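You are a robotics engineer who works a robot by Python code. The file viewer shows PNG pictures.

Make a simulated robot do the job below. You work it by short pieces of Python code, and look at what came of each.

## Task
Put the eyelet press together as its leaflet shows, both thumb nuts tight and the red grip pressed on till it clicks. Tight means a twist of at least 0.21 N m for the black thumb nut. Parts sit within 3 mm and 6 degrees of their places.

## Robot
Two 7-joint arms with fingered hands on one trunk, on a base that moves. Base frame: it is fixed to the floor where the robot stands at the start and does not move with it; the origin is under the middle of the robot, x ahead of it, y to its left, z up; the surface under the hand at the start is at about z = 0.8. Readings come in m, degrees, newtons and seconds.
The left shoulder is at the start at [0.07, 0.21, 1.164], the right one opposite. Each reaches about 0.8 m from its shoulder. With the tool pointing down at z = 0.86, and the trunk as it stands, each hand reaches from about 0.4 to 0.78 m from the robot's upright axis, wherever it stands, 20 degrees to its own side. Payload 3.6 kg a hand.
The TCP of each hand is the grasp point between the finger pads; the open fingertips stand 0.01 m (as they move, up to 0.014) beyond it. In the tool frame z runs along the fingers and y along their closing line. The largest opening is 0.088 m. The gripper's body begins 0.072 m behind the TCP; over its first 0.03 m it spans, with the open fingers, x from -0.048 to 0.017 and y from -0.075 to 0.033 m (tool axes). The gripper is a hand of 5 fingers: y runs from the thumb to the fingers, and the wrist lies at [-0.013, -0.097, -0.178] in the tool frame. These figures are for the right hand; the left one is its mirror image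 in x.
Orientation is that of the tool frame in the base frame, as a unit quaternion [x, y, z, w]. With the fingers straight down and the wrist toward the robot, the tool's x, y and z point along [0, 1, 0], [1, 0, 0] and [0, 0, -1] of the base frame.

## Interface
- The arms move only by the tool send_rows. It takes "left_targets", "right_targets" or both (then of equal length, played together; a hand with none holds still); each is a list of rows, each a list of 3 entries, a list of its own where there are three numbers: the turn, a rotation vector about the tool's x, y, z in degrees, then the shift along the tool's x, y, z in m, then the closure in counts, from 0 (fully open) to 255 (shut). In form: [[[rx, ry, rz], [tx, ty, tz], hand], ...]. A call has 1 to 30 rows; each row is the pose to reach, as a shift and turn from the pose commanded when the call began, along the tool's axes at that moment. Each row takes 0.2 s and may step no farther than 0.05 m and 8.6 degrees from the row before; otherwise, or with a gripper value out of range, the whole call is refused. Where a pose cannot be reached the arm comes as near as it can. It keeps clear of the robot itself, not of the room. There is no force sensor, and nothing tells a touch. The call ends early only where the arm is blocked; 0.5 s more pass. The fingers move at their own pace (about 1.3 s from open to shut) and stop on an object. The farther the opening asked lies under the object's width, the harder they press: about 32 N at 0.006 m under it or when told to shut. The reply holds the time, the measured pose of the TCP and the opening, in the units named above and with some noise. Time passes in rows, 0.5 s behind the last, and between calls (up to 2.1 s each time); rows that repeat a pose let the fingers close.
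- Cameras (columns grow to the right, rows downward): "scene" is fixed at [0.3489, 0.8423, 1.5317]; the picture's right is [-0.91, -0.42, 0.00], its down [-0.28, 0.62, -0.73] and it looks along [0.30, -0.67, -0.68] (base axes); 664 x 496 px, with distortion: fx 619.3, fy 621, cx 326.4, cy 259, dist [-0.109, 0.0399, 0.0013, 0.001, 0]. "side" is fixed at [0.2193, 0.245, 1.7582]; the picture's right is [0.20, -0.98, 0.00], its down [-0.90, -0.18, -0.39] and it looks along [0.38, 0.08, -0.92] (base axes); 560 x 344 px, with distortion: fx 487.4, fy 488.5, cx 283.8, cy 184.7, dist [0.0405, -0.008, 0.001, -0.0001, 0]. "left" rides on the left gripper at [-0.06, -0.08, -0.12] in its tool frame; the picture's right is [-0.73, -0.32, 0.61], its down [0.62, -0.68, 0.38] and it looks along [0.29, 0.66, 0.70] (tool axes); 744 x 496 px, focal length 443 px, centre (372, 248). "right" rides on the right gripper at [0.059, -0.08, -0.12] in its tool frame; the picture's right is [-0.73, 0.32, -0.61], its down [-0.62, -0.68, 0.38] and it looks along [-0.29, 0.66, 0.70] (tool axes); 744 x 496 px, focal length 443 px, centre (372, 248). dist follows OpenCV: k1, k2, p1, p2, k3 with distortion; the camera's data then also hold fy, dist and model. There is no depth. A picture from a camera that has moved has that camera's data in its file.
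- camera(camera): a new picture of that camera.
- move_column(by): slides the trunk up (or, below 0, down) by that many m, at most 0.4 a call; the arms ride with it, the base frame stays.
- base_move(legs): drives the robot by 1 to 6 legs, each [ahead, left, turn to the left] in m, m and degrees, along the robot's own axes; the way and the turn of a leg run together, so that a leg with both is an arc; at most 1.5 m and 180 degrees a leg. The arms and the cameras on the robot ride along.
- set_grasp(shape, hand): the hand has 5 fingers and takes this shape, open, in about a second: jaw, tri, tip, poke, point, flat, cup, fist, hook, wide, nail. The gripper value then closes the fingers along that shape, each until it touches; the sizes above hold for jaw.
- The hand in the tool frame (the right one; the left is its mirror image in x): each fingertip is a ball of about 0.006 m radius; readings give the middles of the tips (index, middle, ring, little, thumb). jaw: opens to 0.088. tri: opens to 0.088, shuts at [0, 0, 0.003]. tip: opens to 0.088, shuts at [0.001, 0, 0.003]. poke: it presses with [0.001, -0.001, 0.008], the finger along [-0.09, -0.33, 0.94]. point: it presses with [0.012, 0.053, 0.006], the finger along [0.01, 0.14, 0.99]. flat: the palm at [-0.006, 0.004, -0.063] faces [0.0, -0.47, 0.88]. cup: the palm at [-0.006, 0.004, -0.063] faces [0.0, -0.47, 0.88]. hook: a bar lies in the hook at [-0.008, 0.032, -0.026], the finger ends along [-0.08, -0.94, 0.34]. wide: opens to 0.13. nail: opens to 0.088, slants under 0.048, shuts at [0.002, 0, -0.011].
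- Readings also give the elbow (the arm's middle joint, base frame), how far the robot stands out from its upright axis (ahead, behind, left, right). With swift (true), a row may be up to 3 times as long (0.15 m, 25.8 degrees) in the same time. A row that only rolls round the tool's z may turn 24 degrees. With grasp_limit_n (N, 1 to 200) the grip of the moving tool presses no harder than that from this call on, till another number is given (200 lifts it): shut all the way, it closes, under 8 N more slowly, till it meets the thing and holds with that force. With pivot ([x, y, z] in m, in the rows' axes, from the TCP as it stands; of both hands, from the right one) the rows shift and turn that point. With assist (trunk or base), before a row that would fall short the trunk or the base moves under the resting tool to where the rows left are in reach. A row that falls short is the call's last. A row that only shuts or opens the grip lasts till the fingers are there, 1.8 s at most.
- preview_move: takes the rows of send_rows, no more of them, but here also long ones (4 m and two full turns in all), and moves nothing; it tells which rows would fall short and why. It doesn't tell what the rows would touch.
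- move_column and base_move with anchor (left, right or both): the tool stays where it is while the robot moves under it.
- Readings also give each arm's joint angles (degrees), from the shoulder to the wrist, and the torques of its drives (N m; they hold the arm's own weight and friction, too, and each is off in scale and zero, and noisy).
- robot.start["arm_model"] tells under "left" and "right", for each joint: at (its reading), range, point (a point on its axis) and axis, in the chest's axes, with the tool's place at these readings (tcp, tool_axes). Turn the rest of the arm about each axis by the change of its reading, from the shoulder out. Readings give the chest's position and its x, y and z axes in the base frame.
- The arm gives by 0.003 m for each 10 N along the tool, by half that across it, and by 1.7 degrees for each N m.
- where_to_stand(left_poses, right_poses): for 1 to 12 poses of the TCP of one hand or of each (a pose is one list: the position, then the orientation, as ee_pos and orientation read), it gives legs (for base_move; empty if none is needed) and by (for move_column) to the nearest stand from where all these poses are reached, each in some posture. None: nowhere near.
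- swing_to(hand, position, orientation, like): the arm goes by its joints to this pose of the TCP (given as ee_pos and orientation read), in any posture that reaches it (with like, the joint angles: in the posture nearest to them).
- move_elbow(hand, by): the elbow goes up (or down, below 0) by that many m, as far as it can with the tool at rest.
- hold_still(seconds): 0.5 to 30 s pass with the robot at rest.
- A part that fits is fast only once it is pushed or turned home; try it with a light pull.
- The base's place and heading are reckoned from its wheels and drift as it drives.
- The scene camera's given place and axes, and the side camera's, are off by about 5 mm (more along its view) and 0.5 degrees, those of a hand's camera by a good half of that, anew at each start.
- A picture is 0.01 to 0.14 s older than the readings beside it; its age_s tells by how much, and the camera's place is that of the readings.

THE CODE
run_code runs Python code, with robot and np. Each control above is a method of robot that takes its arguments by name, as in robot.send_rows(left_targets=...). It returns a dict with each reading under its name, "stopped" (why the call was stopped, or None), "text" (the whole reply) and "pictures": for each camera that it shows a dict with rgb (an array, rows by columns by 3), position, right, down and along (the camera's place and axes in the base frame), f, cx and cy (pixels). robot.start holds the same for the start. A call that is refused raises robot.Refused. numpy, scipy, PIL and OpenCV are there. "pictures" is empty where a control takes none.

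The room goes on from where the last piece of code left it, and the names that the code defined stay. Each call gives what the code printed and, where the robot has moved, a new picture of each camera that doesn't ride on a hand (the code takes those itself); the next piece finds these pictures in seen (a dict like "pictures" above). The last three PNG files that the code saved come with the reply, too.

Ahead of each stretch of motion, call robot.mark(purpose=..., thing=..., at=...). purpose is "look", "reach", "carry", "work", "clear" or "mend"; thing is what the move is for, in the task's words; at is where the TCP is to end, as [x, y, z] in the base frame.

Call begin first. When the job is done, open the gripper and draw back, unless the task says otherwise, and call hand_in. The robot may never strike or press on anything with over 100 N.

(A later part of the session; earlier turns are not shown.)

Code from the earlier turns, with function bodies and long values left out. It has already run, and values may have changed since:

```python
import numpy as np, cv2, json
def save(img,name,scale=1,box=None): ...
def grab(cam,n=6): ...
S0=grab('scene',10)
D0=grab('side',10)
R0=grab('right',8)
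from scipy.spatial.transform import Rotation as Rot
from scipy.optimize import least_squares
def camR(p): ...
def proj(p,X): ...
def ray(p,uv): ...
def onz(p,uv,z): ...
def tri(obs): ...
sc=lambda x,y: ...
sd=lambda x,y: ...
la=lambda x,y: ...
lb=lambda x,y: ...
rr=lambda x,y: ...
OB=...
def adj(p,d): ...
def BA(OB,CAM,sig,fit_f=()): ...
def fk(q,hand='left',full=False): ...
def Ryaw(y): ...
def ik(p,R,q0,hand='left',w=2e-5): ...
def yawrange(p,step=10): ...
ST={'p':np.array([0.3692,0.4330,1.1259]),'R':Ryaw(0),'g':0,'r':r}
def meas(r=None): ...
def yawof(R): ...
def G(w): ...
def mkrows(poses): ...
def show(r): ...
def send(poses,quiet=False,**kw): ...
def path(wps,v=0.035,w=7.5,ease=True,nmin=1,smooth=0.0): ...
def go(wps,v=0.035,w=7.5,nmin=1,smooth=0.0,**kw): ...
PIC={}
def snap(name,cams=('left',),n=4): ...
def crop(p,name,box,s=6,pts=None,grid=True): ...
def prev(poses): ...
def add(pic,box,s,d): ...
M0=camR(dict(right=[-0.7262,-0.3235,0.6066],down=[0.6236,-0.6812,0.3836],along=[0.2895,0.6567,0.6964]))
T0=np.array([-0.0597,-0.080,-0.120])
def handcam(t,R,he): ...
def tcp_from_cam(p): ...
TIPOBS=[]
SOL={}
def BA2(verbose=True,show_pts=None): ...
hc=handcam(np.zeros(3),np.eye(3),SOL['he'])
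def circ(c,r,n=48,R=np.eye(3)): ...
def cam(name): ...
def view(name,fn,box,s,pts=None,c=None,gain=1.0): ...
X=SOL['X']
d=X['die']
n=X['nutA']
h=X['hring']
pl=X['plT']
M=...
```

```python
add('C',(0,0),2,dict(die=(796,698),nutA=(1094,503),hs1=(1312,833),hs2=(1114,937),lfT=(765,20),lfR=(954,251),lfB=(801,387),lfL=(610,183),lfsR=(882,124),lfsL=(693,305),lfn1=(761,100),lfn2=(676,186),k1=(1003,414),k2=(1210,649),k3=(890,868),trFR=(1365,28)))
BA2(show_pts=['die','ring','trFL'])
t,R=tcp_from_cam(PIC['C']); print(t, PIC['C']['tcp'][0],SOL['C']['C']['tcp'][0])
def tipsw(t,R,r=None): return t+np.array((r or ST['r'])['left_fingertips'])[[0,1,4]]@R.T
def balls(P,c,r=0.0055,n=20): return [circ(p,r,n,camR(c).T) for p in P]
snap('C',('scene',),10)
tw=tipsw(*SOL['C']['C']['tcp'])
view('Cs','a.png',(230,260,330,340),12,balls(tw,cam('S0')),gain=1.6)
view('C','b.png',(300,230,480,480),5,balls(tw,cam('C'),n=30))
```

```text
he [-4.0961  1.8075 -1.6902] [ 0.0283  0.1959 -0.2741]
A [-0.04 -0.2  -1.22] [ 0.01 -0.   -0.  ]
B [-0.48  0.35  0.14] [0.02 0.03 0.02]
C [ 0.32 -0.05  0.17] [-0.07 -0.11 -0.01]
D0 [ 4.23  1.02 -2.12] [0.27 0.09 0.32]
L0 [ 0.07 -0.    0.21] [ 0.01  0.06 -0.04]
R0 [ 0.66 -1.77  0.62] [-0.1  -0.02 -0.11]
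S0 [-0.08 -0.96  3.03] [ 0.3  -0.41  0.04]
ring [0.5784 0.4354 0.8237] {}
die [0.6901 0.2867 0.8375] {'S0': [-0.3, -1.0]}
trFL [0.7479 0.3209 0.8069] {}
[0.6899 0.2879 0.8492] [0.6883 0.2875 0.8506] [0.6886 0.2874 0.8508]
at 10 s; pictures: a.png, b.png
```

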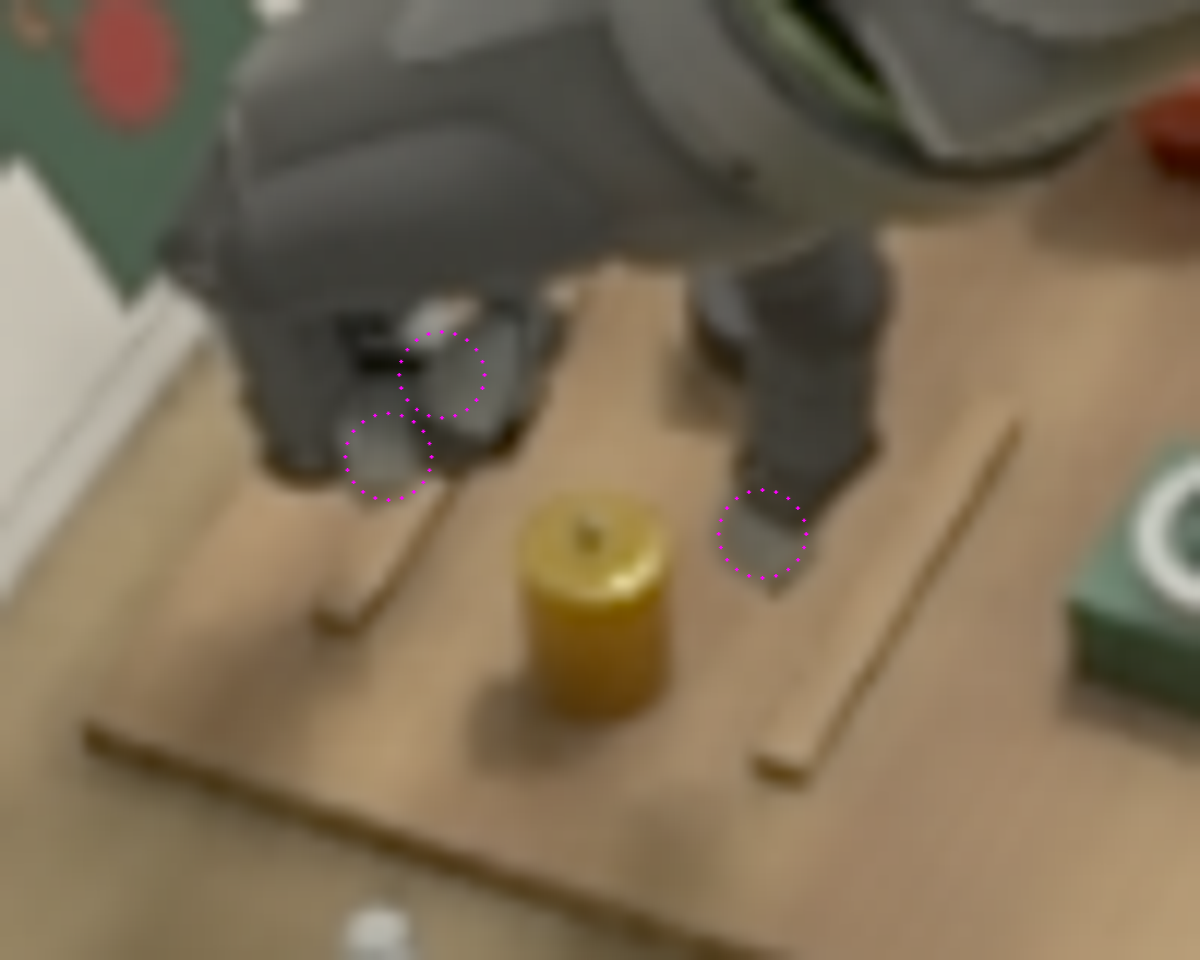

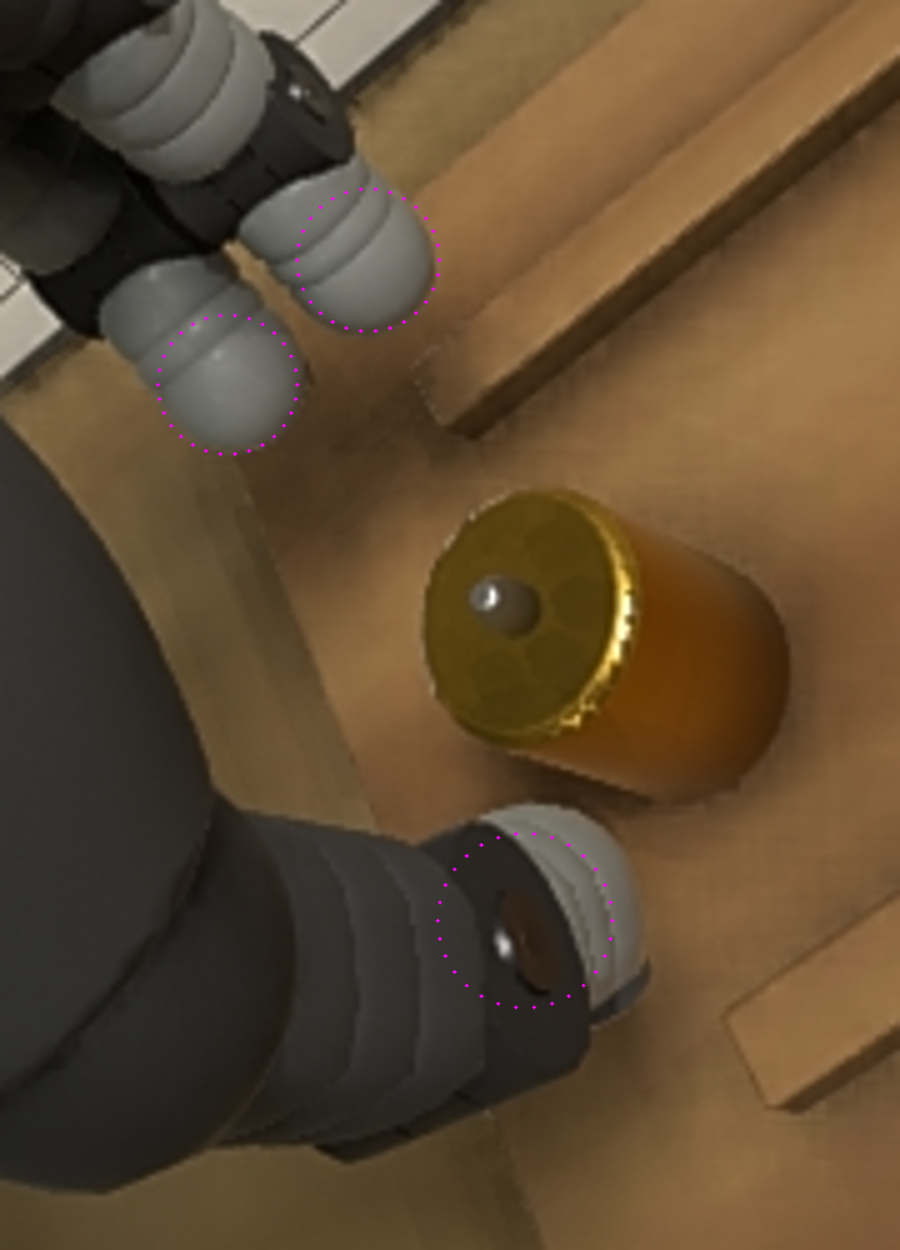

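```python
pg=np.array([0.6912,0.2860,0.8285])
rows=path([(pg,Ryaw(0),G(0.032))],v=0.008)
rows+=[(pg,Ryaw(0),255)]
r=send(rows,grasp_limit_n=15)
snap('D',('left',))
view('D','a.png',(300,230,500,480),5,balls(tipsw(*meas()),cam('D'),n=30)+M[:2])
```

```text
t 12.2 stop None pos [0.6917 0.2858 0.8286] err mm [ 0.5 -0.2  0.1] rot err [-0.24  0.08  0.08] yaw 0.1 w 0.013
  tips [[-0.0076, 0.0102, 0.0025], [0.0073, 0.0103, 0.0033], [0.0013, -0.0152, 0.0027]] q [64.6, 36.4, -71.9, 58.1, 55.3, -47.0, 27.4] tq [15.4, 2.94, 5.03, 1.97, -0.16, 0.46, 0.09]
at 12 s; pictures: scene, side, a.png
```

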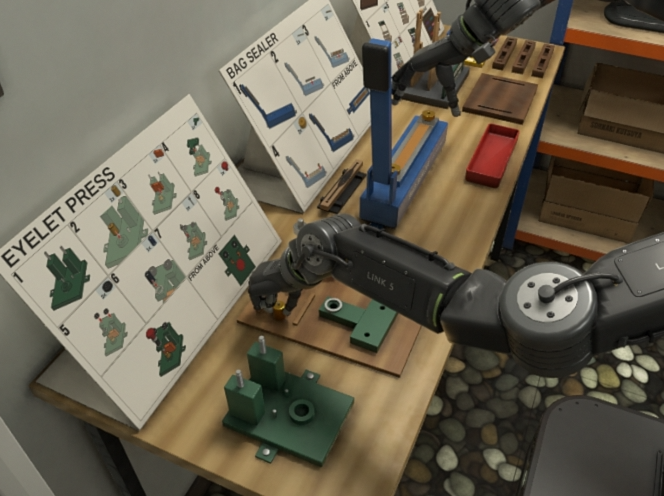

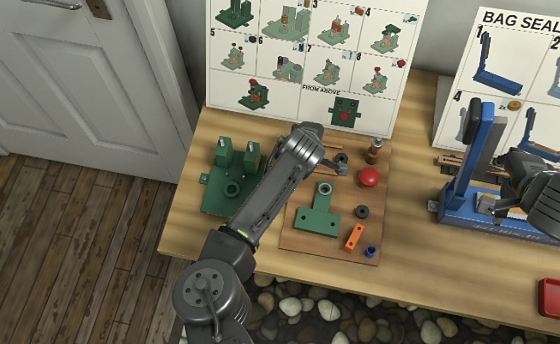

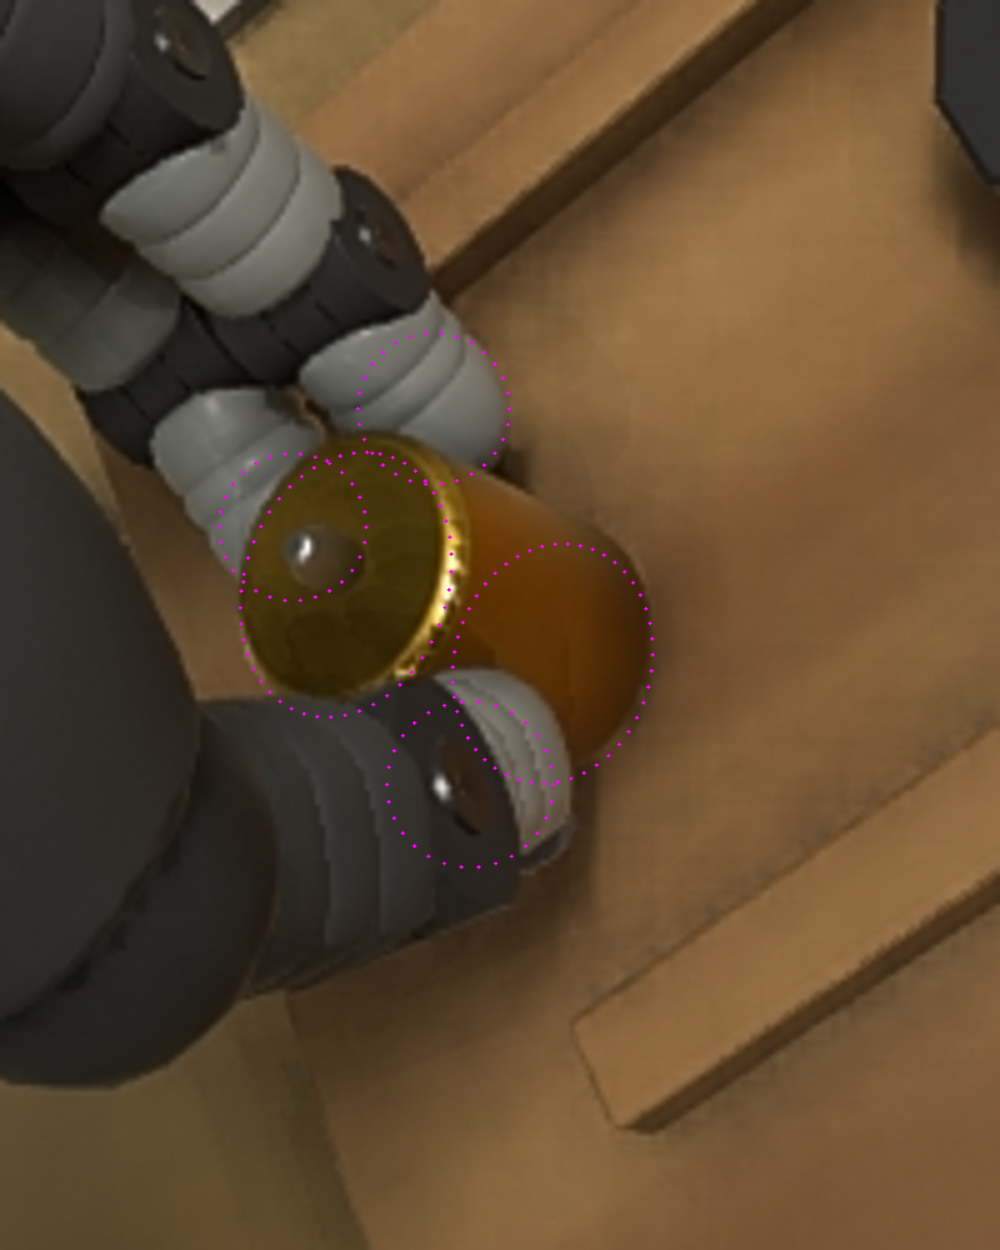

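```python
robot.mark(purpose='carry',thing='brass die',at=[0.578,0.436,0.835])
r=go([([0.689,0.286,0.865],Ryaw(0),255,0.02),([0.60,0.32,0.89],Ryaw(40),255),([0.573,0.41,0.885],Ryaw(78),255),([0.578,0.436,0.865],Ryaw(80),255,0.02),([0.578,0.436,0.856],Ryaw(80),255,0.007)],smooth=0.9)
snap('E',('left','scene'))
view('E','a.png',(0,0,744,496),2,[circ(SOL['X']['ring'],0.0095),circ(SOL['X']['ring'],0.017)]+[SOL['X'][k][None] for k in SOL['X']])
```

```text
t 16.0 stop None pos [0.5774 0.4362 0.8551] err mm [-0.6  0.2 -0.9] rot err [-0.24 -0.09 -0.21] yaw 79.8 w 0.0115
  tips [[-0.0067, 0.011, 0.0043], [0.0078, 0.0102, 0.0023], [0.0, -0.0144, 0.0021]] q [94.8, 47.8, -123.7, 75.5, 64.6, -75.2, 117.8] tq [13.51, -1.03, 4.95, -1.39, -0.58, -0.19, 0.14]
at 16 s; pictures: scene, side, a.png
```

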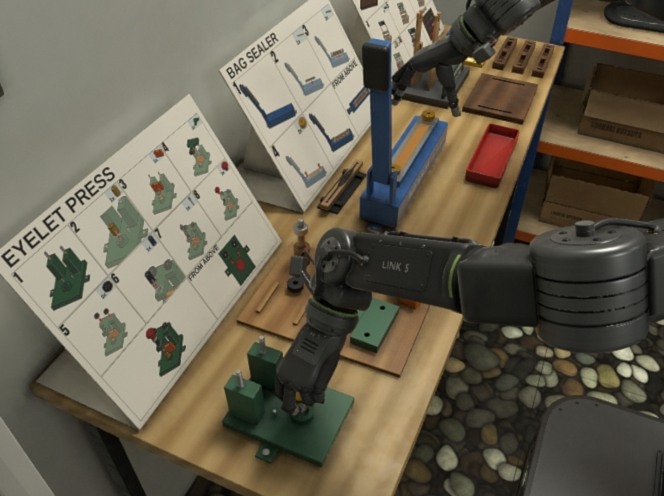

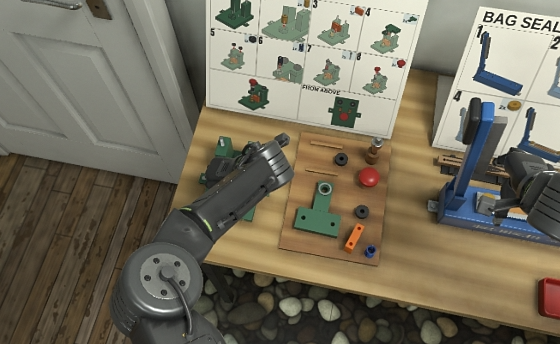

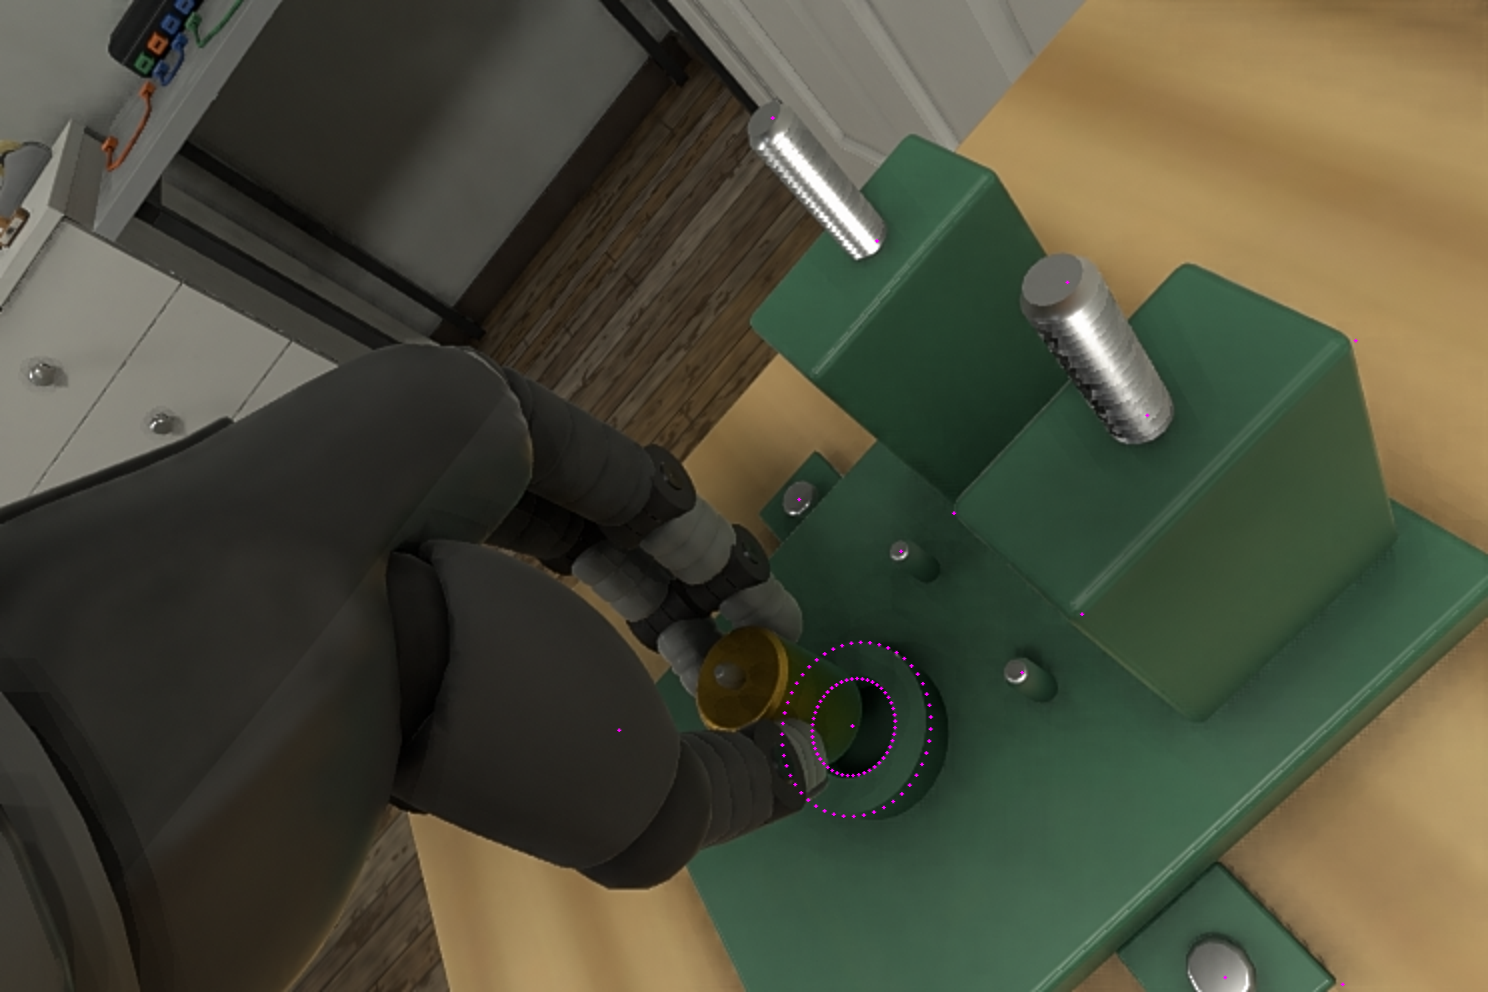

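```python
view('E','a.png',(335,235,545,425),6,gain=1.5)
view('E','b.png',(360,35,700,320),4,gain=1.2)
```

```text
at 16 s; pictures: a.png, b.png
```

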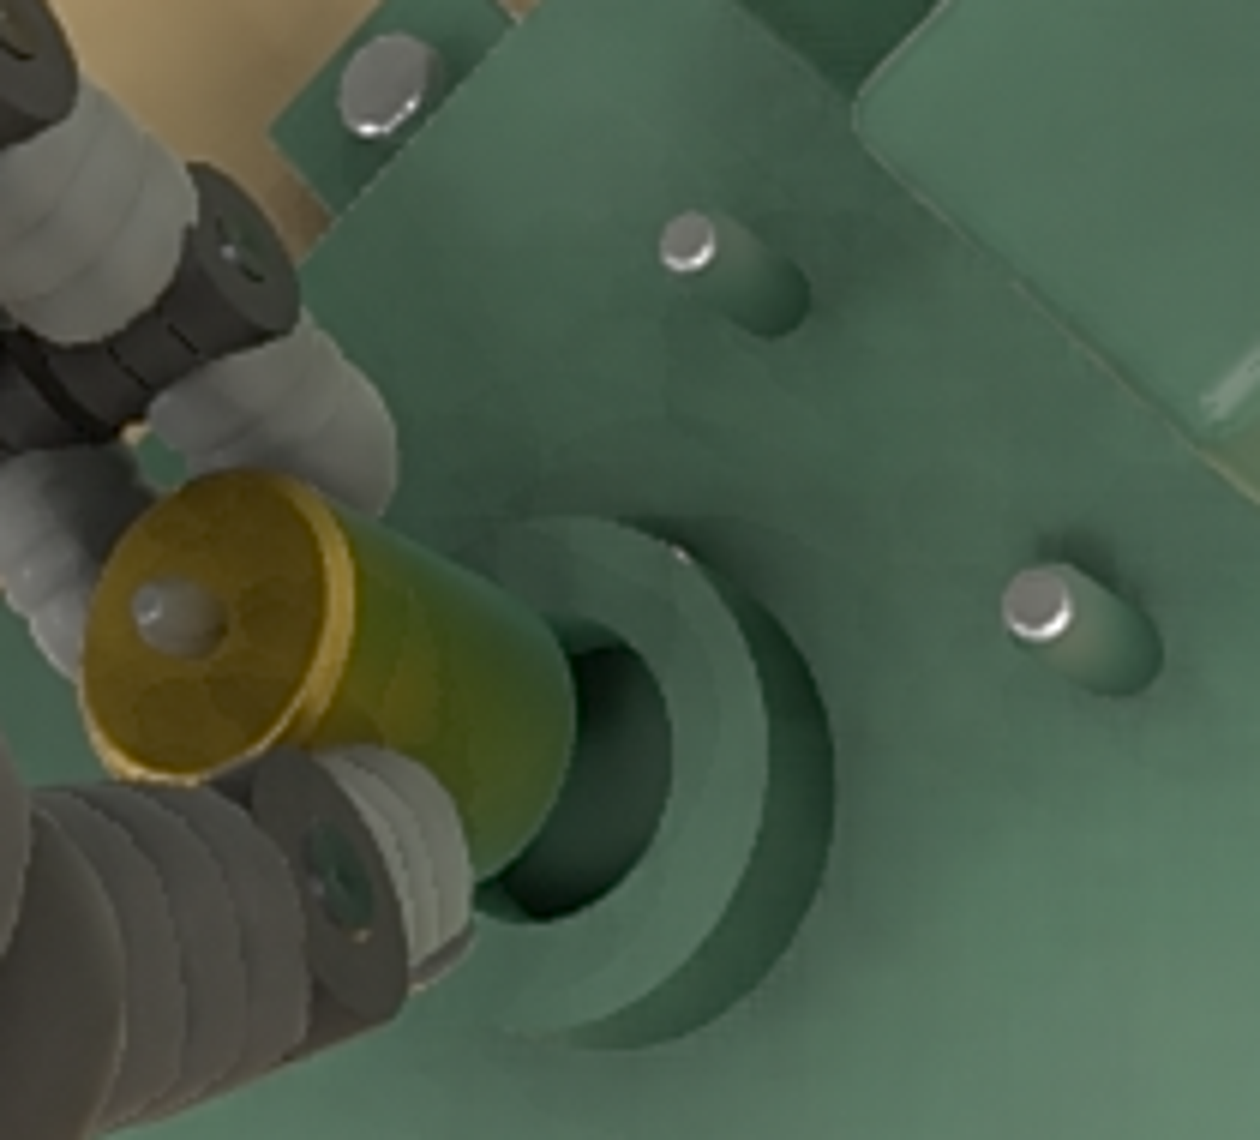

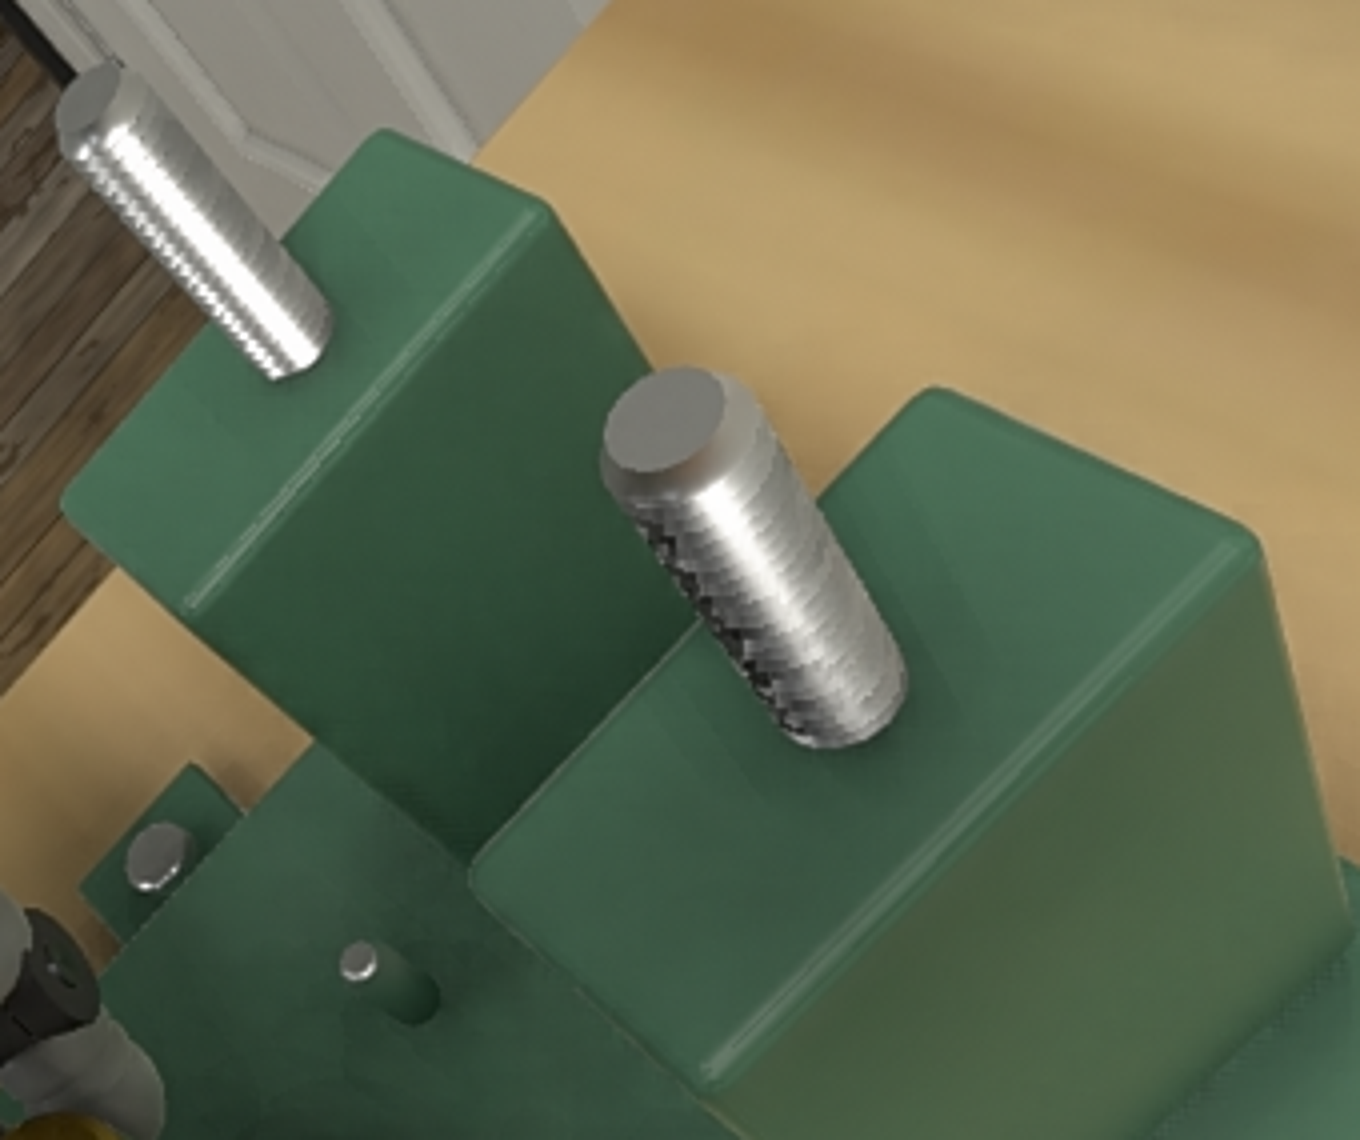

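```python
add('E',(335,235),6,dict(pinL=(687,240),pinR=(1037,600),scrL=(384,82)))
add('E',(360,35),4,dict(studLt=(90,103),studRt=(665,419),studLb=(290,337),studRb=(845,690)))
add('E',(0,0),2,dict(scrR=(1219,967),tab1=(1336,981)))
for k in ['pR1','pR2','pR3']: OB[k]=[]
BA2(show_pts=['ring','pinL','pinR','studLt','studRt','studLb','studRb','scrL','scrR','trFL','bFL','bFR'])
def px(box,s,L): return np.array(L,float)/s+np.array(box[:2])
def sdist(poly,pts):
    a=poly; b=np.roll(poly,-1,0); ab=b-a; out=[]
    for p in pts:
        t=np.clip(((p-a)*ab).sum(1)/(ab*ab).sum(1),0,1); d=p-(a+t[:,None]*ab); i=np.argmin((d*d).sum(1))
        out.append(np.linalg.norm(d[i])*np.sign(ab[i,0]*d[i,1]-ab[i,1]*d[i,0]))
    return np.array(out)
def fitcirc(c,pts,z,xy0,r0,fixr=False):
    f=lambda v: sdist(proj(c,circ([v[0],v[1],z],r0 if fixr else v[2],120)),pts)
    s=least_squares(f,[xy0[0],xy0[1],r0],x_scale=0.001); return s.x,np.round(np.abs(s.fun).max(),2)
cE=cam('E'); bx=(335,235); rg=SOL['X']['ring']
inner=px(bx,6,[(600,622),(645,655),(668,715),(671,770),(655,835),(620,885),(575,915),(530,922),(490,912)])
outer=px(bx,6,[(560,516),(620,521),(680,548),(730,600),(760,670),(769,750),(757,840),(720,920),(670,980),(600,1025)])
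print(fitcirc(cE,inner,rg[2],rg,0.0095),fitcirc(cE,outer,rg[2],rg,0.0165))
bot=px(bx,6,[(545,612),(567,655),(577,710),(570,770),(548,825),(512,865),(480,882)])
top=px(bx,6,[(320,490),(350,550),(354,620),(335,690),(305,738),(250,470),(100,750),(140,780)])
t,R=cE['tcp']
def diem(v):
    Rd=Rot.from_rotvec([v[3],v[4],0]).as_matrix(); c=v[:3]
    return circ(c+Rd@[0,0,0.001],0.009,120,Rd),circ(c+Rd@[0,0,0.025],0.009,120,Rd),(c+Rd@[0,0,0.031])[None]
def f(v):
    a,b,c=diem(v)
    return np.r_[sdist(proj(cE,a),bot),sdist(proj(cE,b),top),(proj(cE,c)-px(bx,6,[(150,607)])).ravel(),(v[2]-(t[2]-0.0218))/0.002,v[3:5]/np.radians(5)]
s=least_squares(f,np.r_[t-[0,0,0.021],0,0],x_scale=0.001); print(s.x[:3],np.degrees(s.x[3:]),np.round(s.fun,1),'tcp',t,'in tool',R.T@(s.x[:3]-t))
view('E','a.png',(335,235,545,425),6,list(diem(s.x))+[circ(rg,0.0095),circ(rg,0.0165)],gain=1.5)
```

```text
he [-4.5417  0.9048 -2.0878] [ 0.0761  0.0335 -0.369 ]
A [ 0.06 -0.21 -1.04] [0.03 0.03 0.  ]
B [-0.6   0.27  0.01] [-0.01 -0.01  0.04]
C [0.41 0.1  0.09] [-0.07 -0.1   0.01]
D0 [ 2.94  0.42 -1.32] [0.36 0.07 0.21]
E [ 0.03 -0.12  0.25] [-0.01  0.06 -0.04]
L0 [-0.05  0.05  0.15] [-0.    0.04 -0.03]
R0 [ 0.37 -1.84  0.42] [-0.11  0.   -0.1 ]
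S0 [-0.9  -1.66  4.29] [ 0.42 -0.51 -0.06]
studLt [0.6477 0.4653 0.9073] {}
studRt [0.6477 0.4055 0.9074] {'A': [-0.9, -0.4]}
studLb [0.6476 0.4661 0.8779] {}
studRb [0.648  0.4059 0.8771] {'A': [1.1, -0.0]}
pinL [0.6097 0.4535 0.8273] {}
pinR [0.6098 0.4176 0.8274] {}
ring [0.5781 0.4357 0.8242] {}
scrL [0.5978 0.5024 0.8069] {}
scrR [0.598  0.3693 0.8065] {}
bFL [0.5239 0.488  0.8146] {}
bFR [0.525  0.3812 0.8123] {}
hc4 [0.5679 0.2919 0.8249] {'A': [0.1, 0.8]}
die [0.6896 0.2867 0.838 ] {'S0': [-0.3, -1.0]}
trFL [0.7475 0.3209 0.8074] {}
(array([0.5779, 0.4356, 0.0102]), np.float64(0.44)) (array([0.5778, 0.4356, 0.0171]), np.float64(0.5))
[0.5796 0.4319 0.8393] [-0.8339  1.3409] [ 1.2 -0.  -0.6 -0.6  0.1  0.6  0.6  1.8  0.6  0.  -0.1 -0.1  0.6  1.9  0.2  0.3 -0.9  2.9 -0.2  0.3] tcp [0.5774 0.4361 0.8553] in tool [-0.0029 -0.0036  0.0161]
at 16 s; pictures: a.png
```

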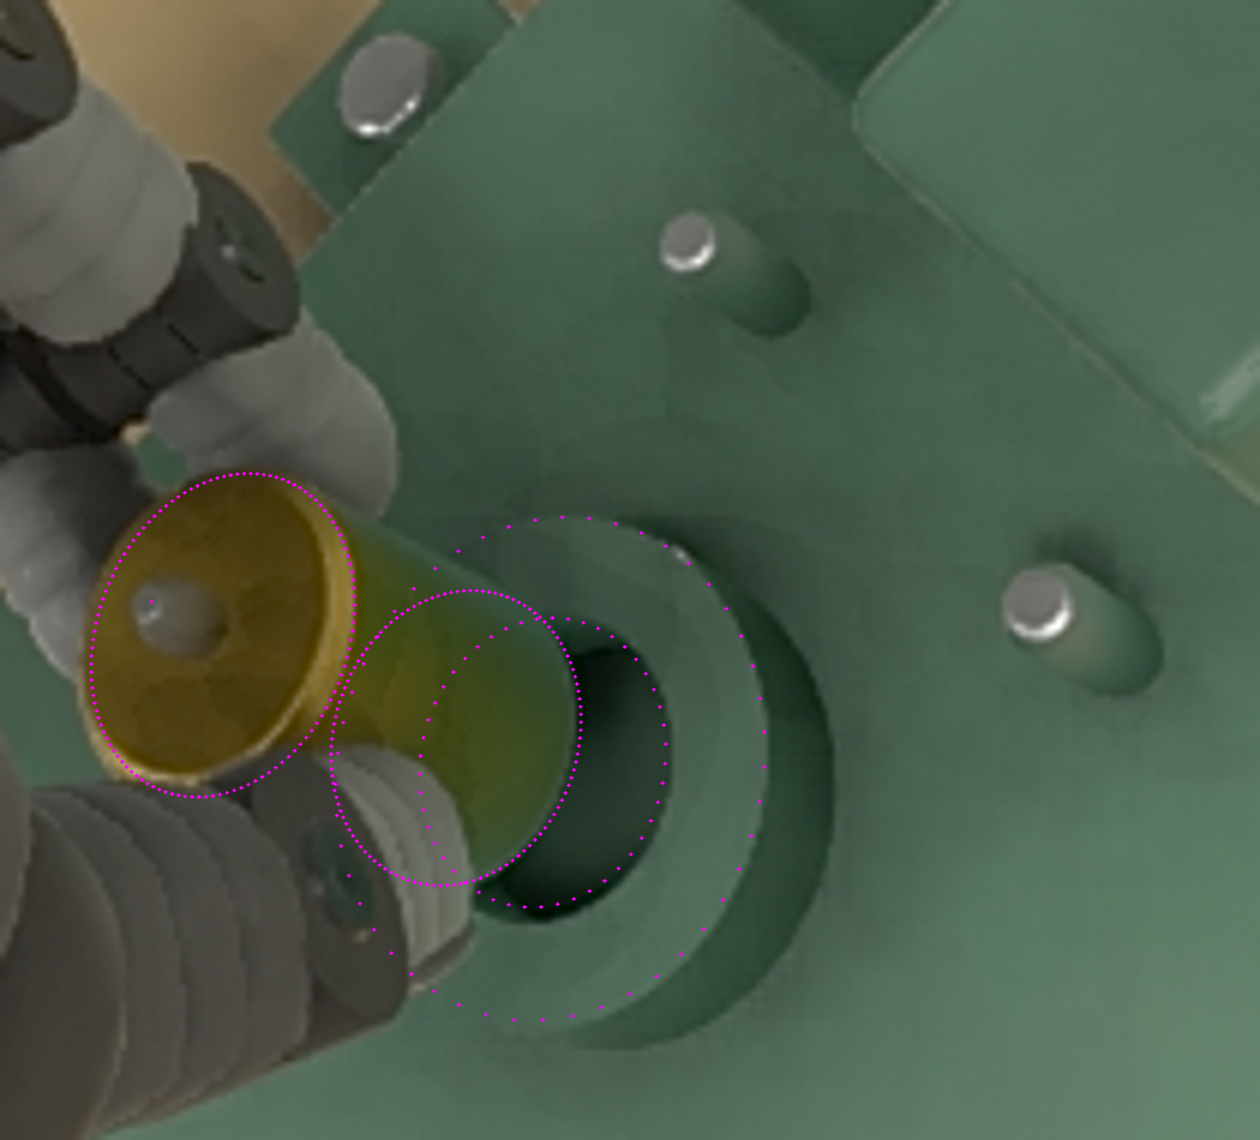

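```python
def diem(v):
    Rd=Rot.from_rotvec([v[3],v[4],0]).as_matrix(); c=v[:3]
    return circ(c+Rd@[0,0,0.001],v[5],120,Rd),circ(c+Rd@[0,0,v[6]],v[5],120,Rd),(c+Rd@[0,0,v[7]])[None]
def f(v):
    a,b,c=diem(v)
    return np.r_[sdist(proj(cE,a),bot),sdist(proj(cE,b),top),(proj(cE,c)-px(bx,6,[(150,607)])).ravel(),(v[2]-(t[2]-0.0212))/0.0003,v[3:5]/np.radians(3),(v[6]-0.025)/0.0007,(v[7]-0.0306)/0.0005]
s=least_squares(f,np.r_[t-[0,0,0.021],0,0,0.0095,0.025,0.031],x_scale=0.001); print(s.x[:3],np.degrees(s.x[3:5]),s.x[5:],np.round(s.fun,1),'tcp',t,'in tool',R.T@(s.x[:3]-t))
view('E','a.png',(335,235,545,425),6,list(diem(s.x))+[circ(rg,0.0102),circ(rg,0.0171)],gain=1.5)
d=SOL['X']['die']
view('C','b.png',(370,310,470,400),10,list(diem(np.r_[d[:2],0.8074,0,0,s.x[5:]])),gain=1.3)
```

```text
[0.5777 0.4354 0.8342] [-2.1397  0.7492] [0.0098 0.0249 0.0307] [ 0.5 -0.3 -0.5 -0.3  0.3  0.5  0.1  0.9  0.2 -0.1 -0.1 -0.3 -0.5  0.7 -1.2  0.5 -0.7  0.  -0.7  0.2 -0.1  0.2] tcp [0.5774 0.4361 0.8553] in tool [-0.0003 -0.0005  0.0212]
at 16 s; pictures: a.png, b.png
```

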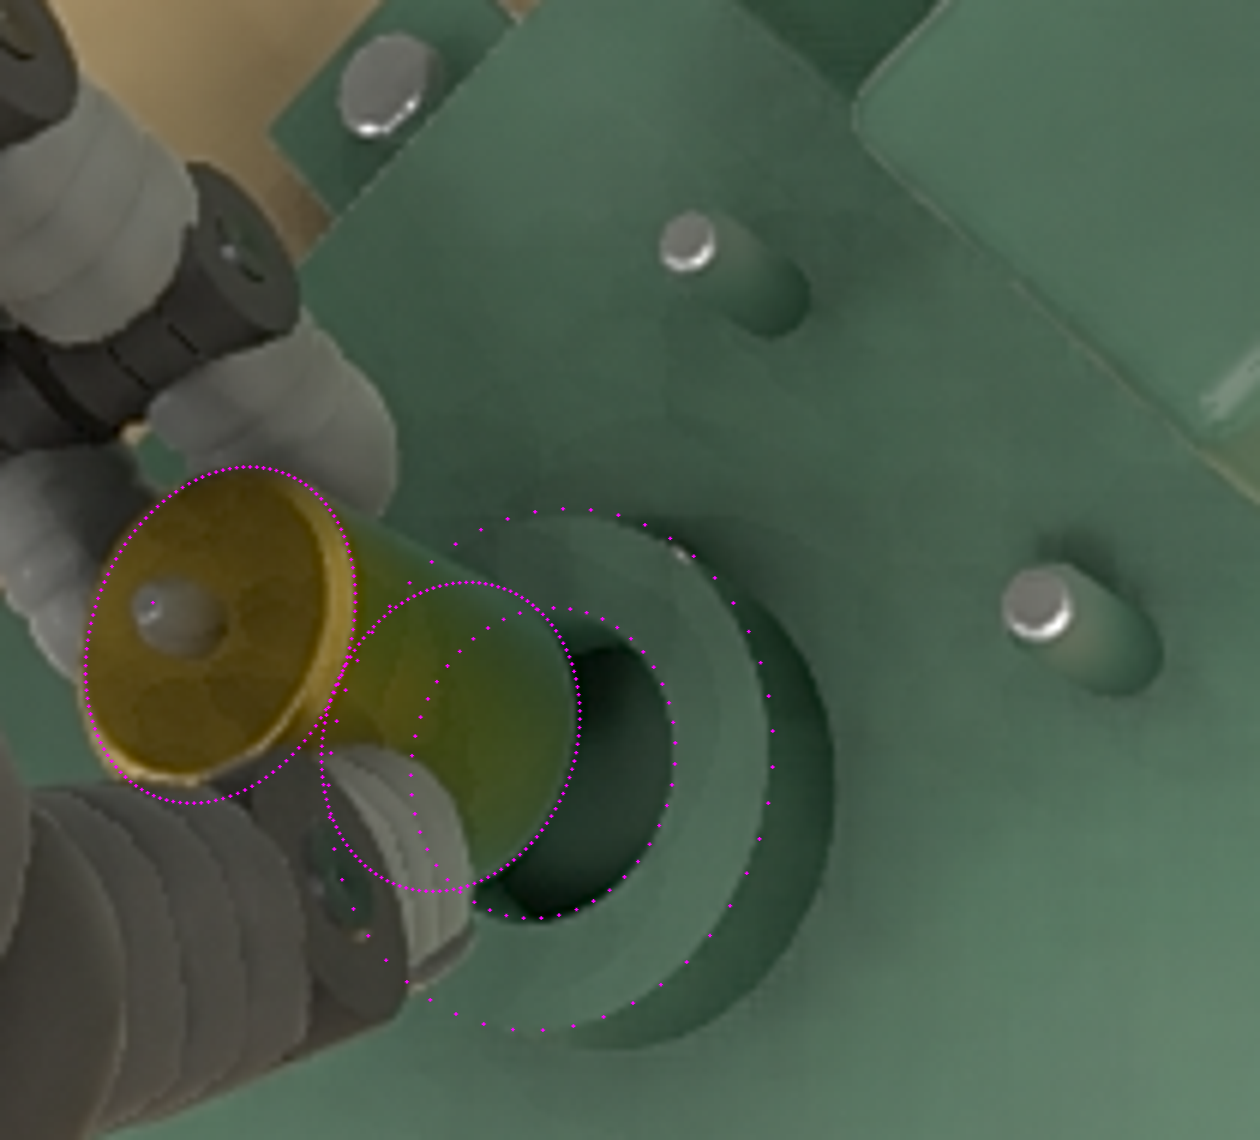

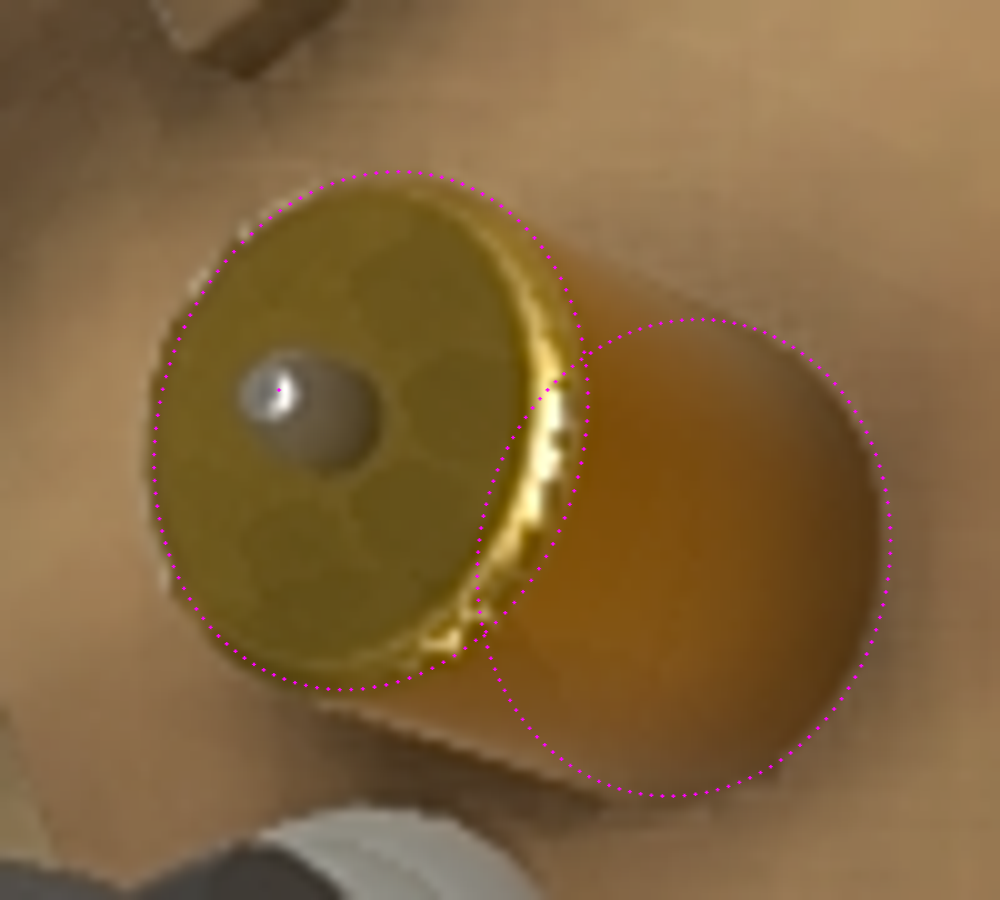

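```python
r=go([([0.5778,0.4362,0.847],Ryaw(80),255,0.005),([0.5778,0.4362,0.8335],Ryaw(80),255,0.0035)])
snap('F',('left',))
view('F','a.png',(300,220,560,440),5,gain=1.5)
```

```text
t 17.7 stop None pos [0.5766 0.437  0.8344] err mm [-1.2  0.8  0.9] rot err [-0.13 -0.22 -0.21] yaw 79.8 w 0.0105
  tips [[-0.0078, 0.0102, 0.0035], [0.0078, 0.0102, 0.0023], [0.0012, -0.0143, 0.0016]] q [91.8, 46.7, -123.4, 73.3, 63.7, -73.1, 118.6] tq [12.04, -0.01, 4.06, -0.93, -0.21, -0.15, 0.09]
at 18 s; pictures: scene, side, a.png
```

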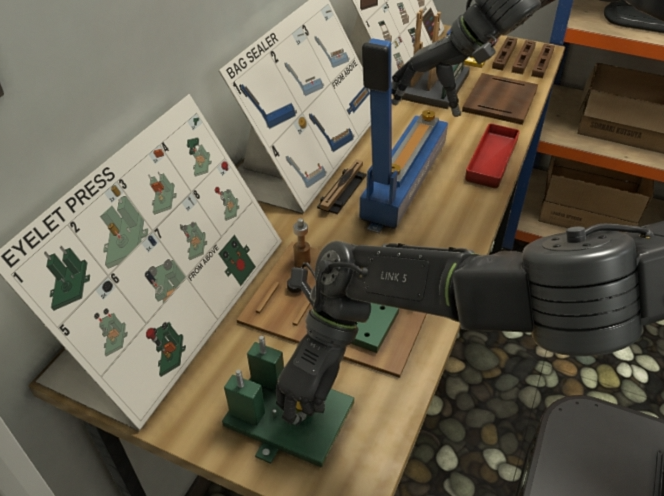

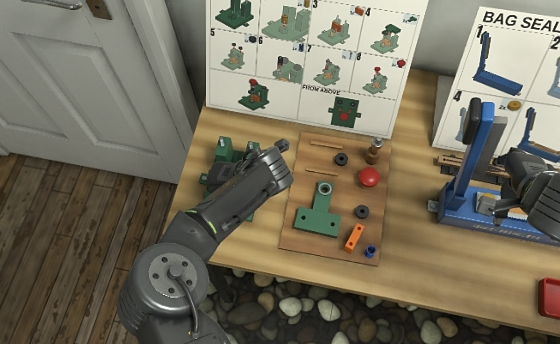

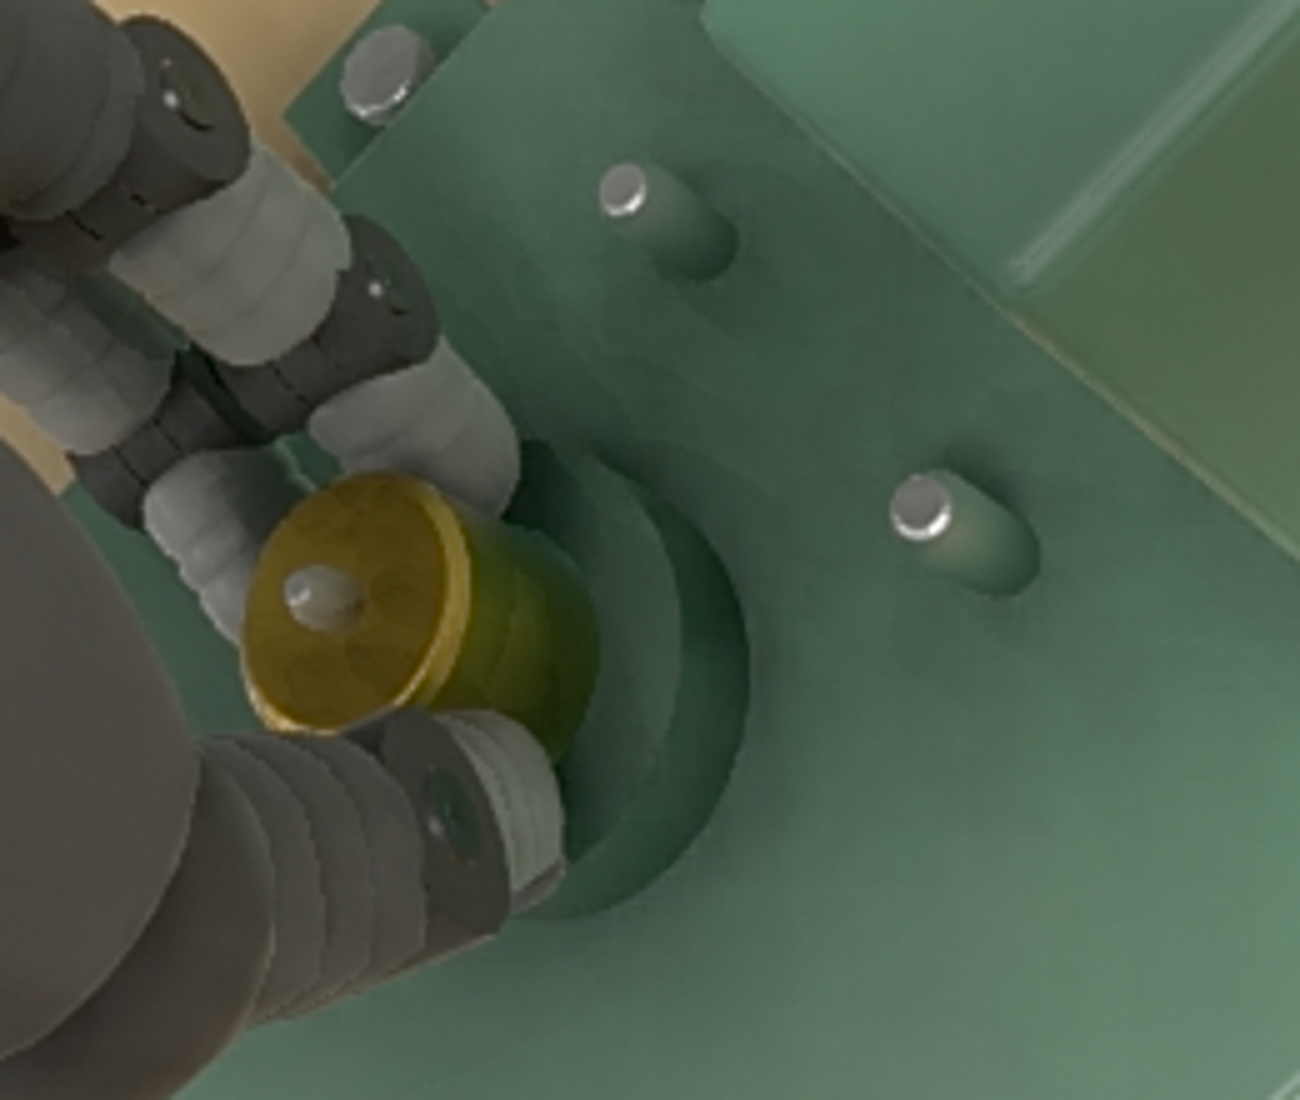

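```python
add('S0',(210,200),5,dict(o1=(925,368),o2=(1063,452),o3=(1037,477),o4=(898,395),o3b=(1026,546),o4b=(895,466)))
add('D0',(180,120),6,dict(o1=(1108,638),o2=(1032,772),o3=(992,751),o4=(1071,618),o3b=(983,779)))
add('L0',(480,0),5,dict(o1=(1237,397),o4=(1138,445),o3=(1297,645),o3b=(1300,755),o4b=(1147,555)))
add('F',(300,220),5,dict(pinL=(622,189),pinR=(921,507),scrL=(382,72)))
BA2(verbose=False,show_pts=['o1','o2','o3','o4','o3b','o4b','oF','oN','hL','hR','hring','hc1','hc2','hc3','hc4','hs1','hs2','pinL','pinR','spr','nutB','red'])
X=SOL['X']
def boxpts(c,yaw,L,W,H,n=14):
    R=Rot.from_euler('z',yaw,degrees=True).as_matrix(); P=[]
    V=[np.array([sx*L/2,sy*W/2,sz]) for sx in(-1,1) for sy in(-1,1) for sz in (0,-H)]
    for i in range(8):
        for j in range(i):
            if (np.abs(V[i]-V[j])>1e-9).sum()==1: P+=[V[i]+u*(V[j]-V[i]) for u in np.linspace(0,1,n)]
    return np.array(P)@R.T+c
oc=(X['oF']+X['oN'])/2; dd=X['oF']-X['oN']; oy=np.degrees(np.arctan2(dd[1],dd[0])); print(oc,oy,np.linalg.norm(dd))
B=[boxpts(oc,oy,0.052,0.014,0.034)]
view('S0','a.png',(380,262,440,318),14,B); view('D0','b.png',(335,215,385,265),14,B); view('L0','c.png',(690,65,744,165),10,B)
```

```text
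he [-4.7026  0.722  -2.3969] [ 0.0699  0.0553 -0.3516]
studRt [0.6475 0.4054 0.9077] {'A': [-1.0, -0.4]}
studRb [0.6477 0.4057 0.8774] {'A': [1.1, -0.0]}
pinL [0.6094 0.4532 0.8275] {}
pinR [0.6096 0.4174 0.8277] {}
hL [0.5466 0.2783 0.8246] {}
hR [0.5452 0.2182 0.8237] {}
hring [0.6151 0.2462 0.8283] {}
hc1 [0.524  0.2926 0.8228] {}
hc2 [0.5222 0.2054 0.8236] {}
hc3 [0.5661 0.2042 0.824 ] {}
hc4 [0.5677 0.2916 0.8251] {'A': [0.1, 0.8]}
nutB [0.5849 0.1637 0.8232] {}
oF [0.541  0.1665 0.8415] {}
oN [0.5066 0.1782 0.8418] {}
die [0.6894 0.2865 0.8382] {'S0': [-0.3, -1.0]}
spr [0.5054 0.1371 0.8378] {}
red [0.6583 0.1603 0.8343] {}
hs1 [0.6329 0.2301 0.8235] {}
hs2 [0.6338 0.2616 0.8233] {}
o1 [0.5477 0.1561 0.8405] {}
o2 [0.4965 0.1741 0.8417] {}
o3 [0.5007 0.1877 0.8427] {}
o4 [0.5522 0.1706 0.8404] {}
o3b [0.5008 0.1879 0.8093] {}
o4b [0.5504 0.1729 0.8113] {}
[0.5238 0.1723 0.8417] -18.837450877208955 0.0363300434201808
at 18 s; pictures: a.png, b.png, c.png
```

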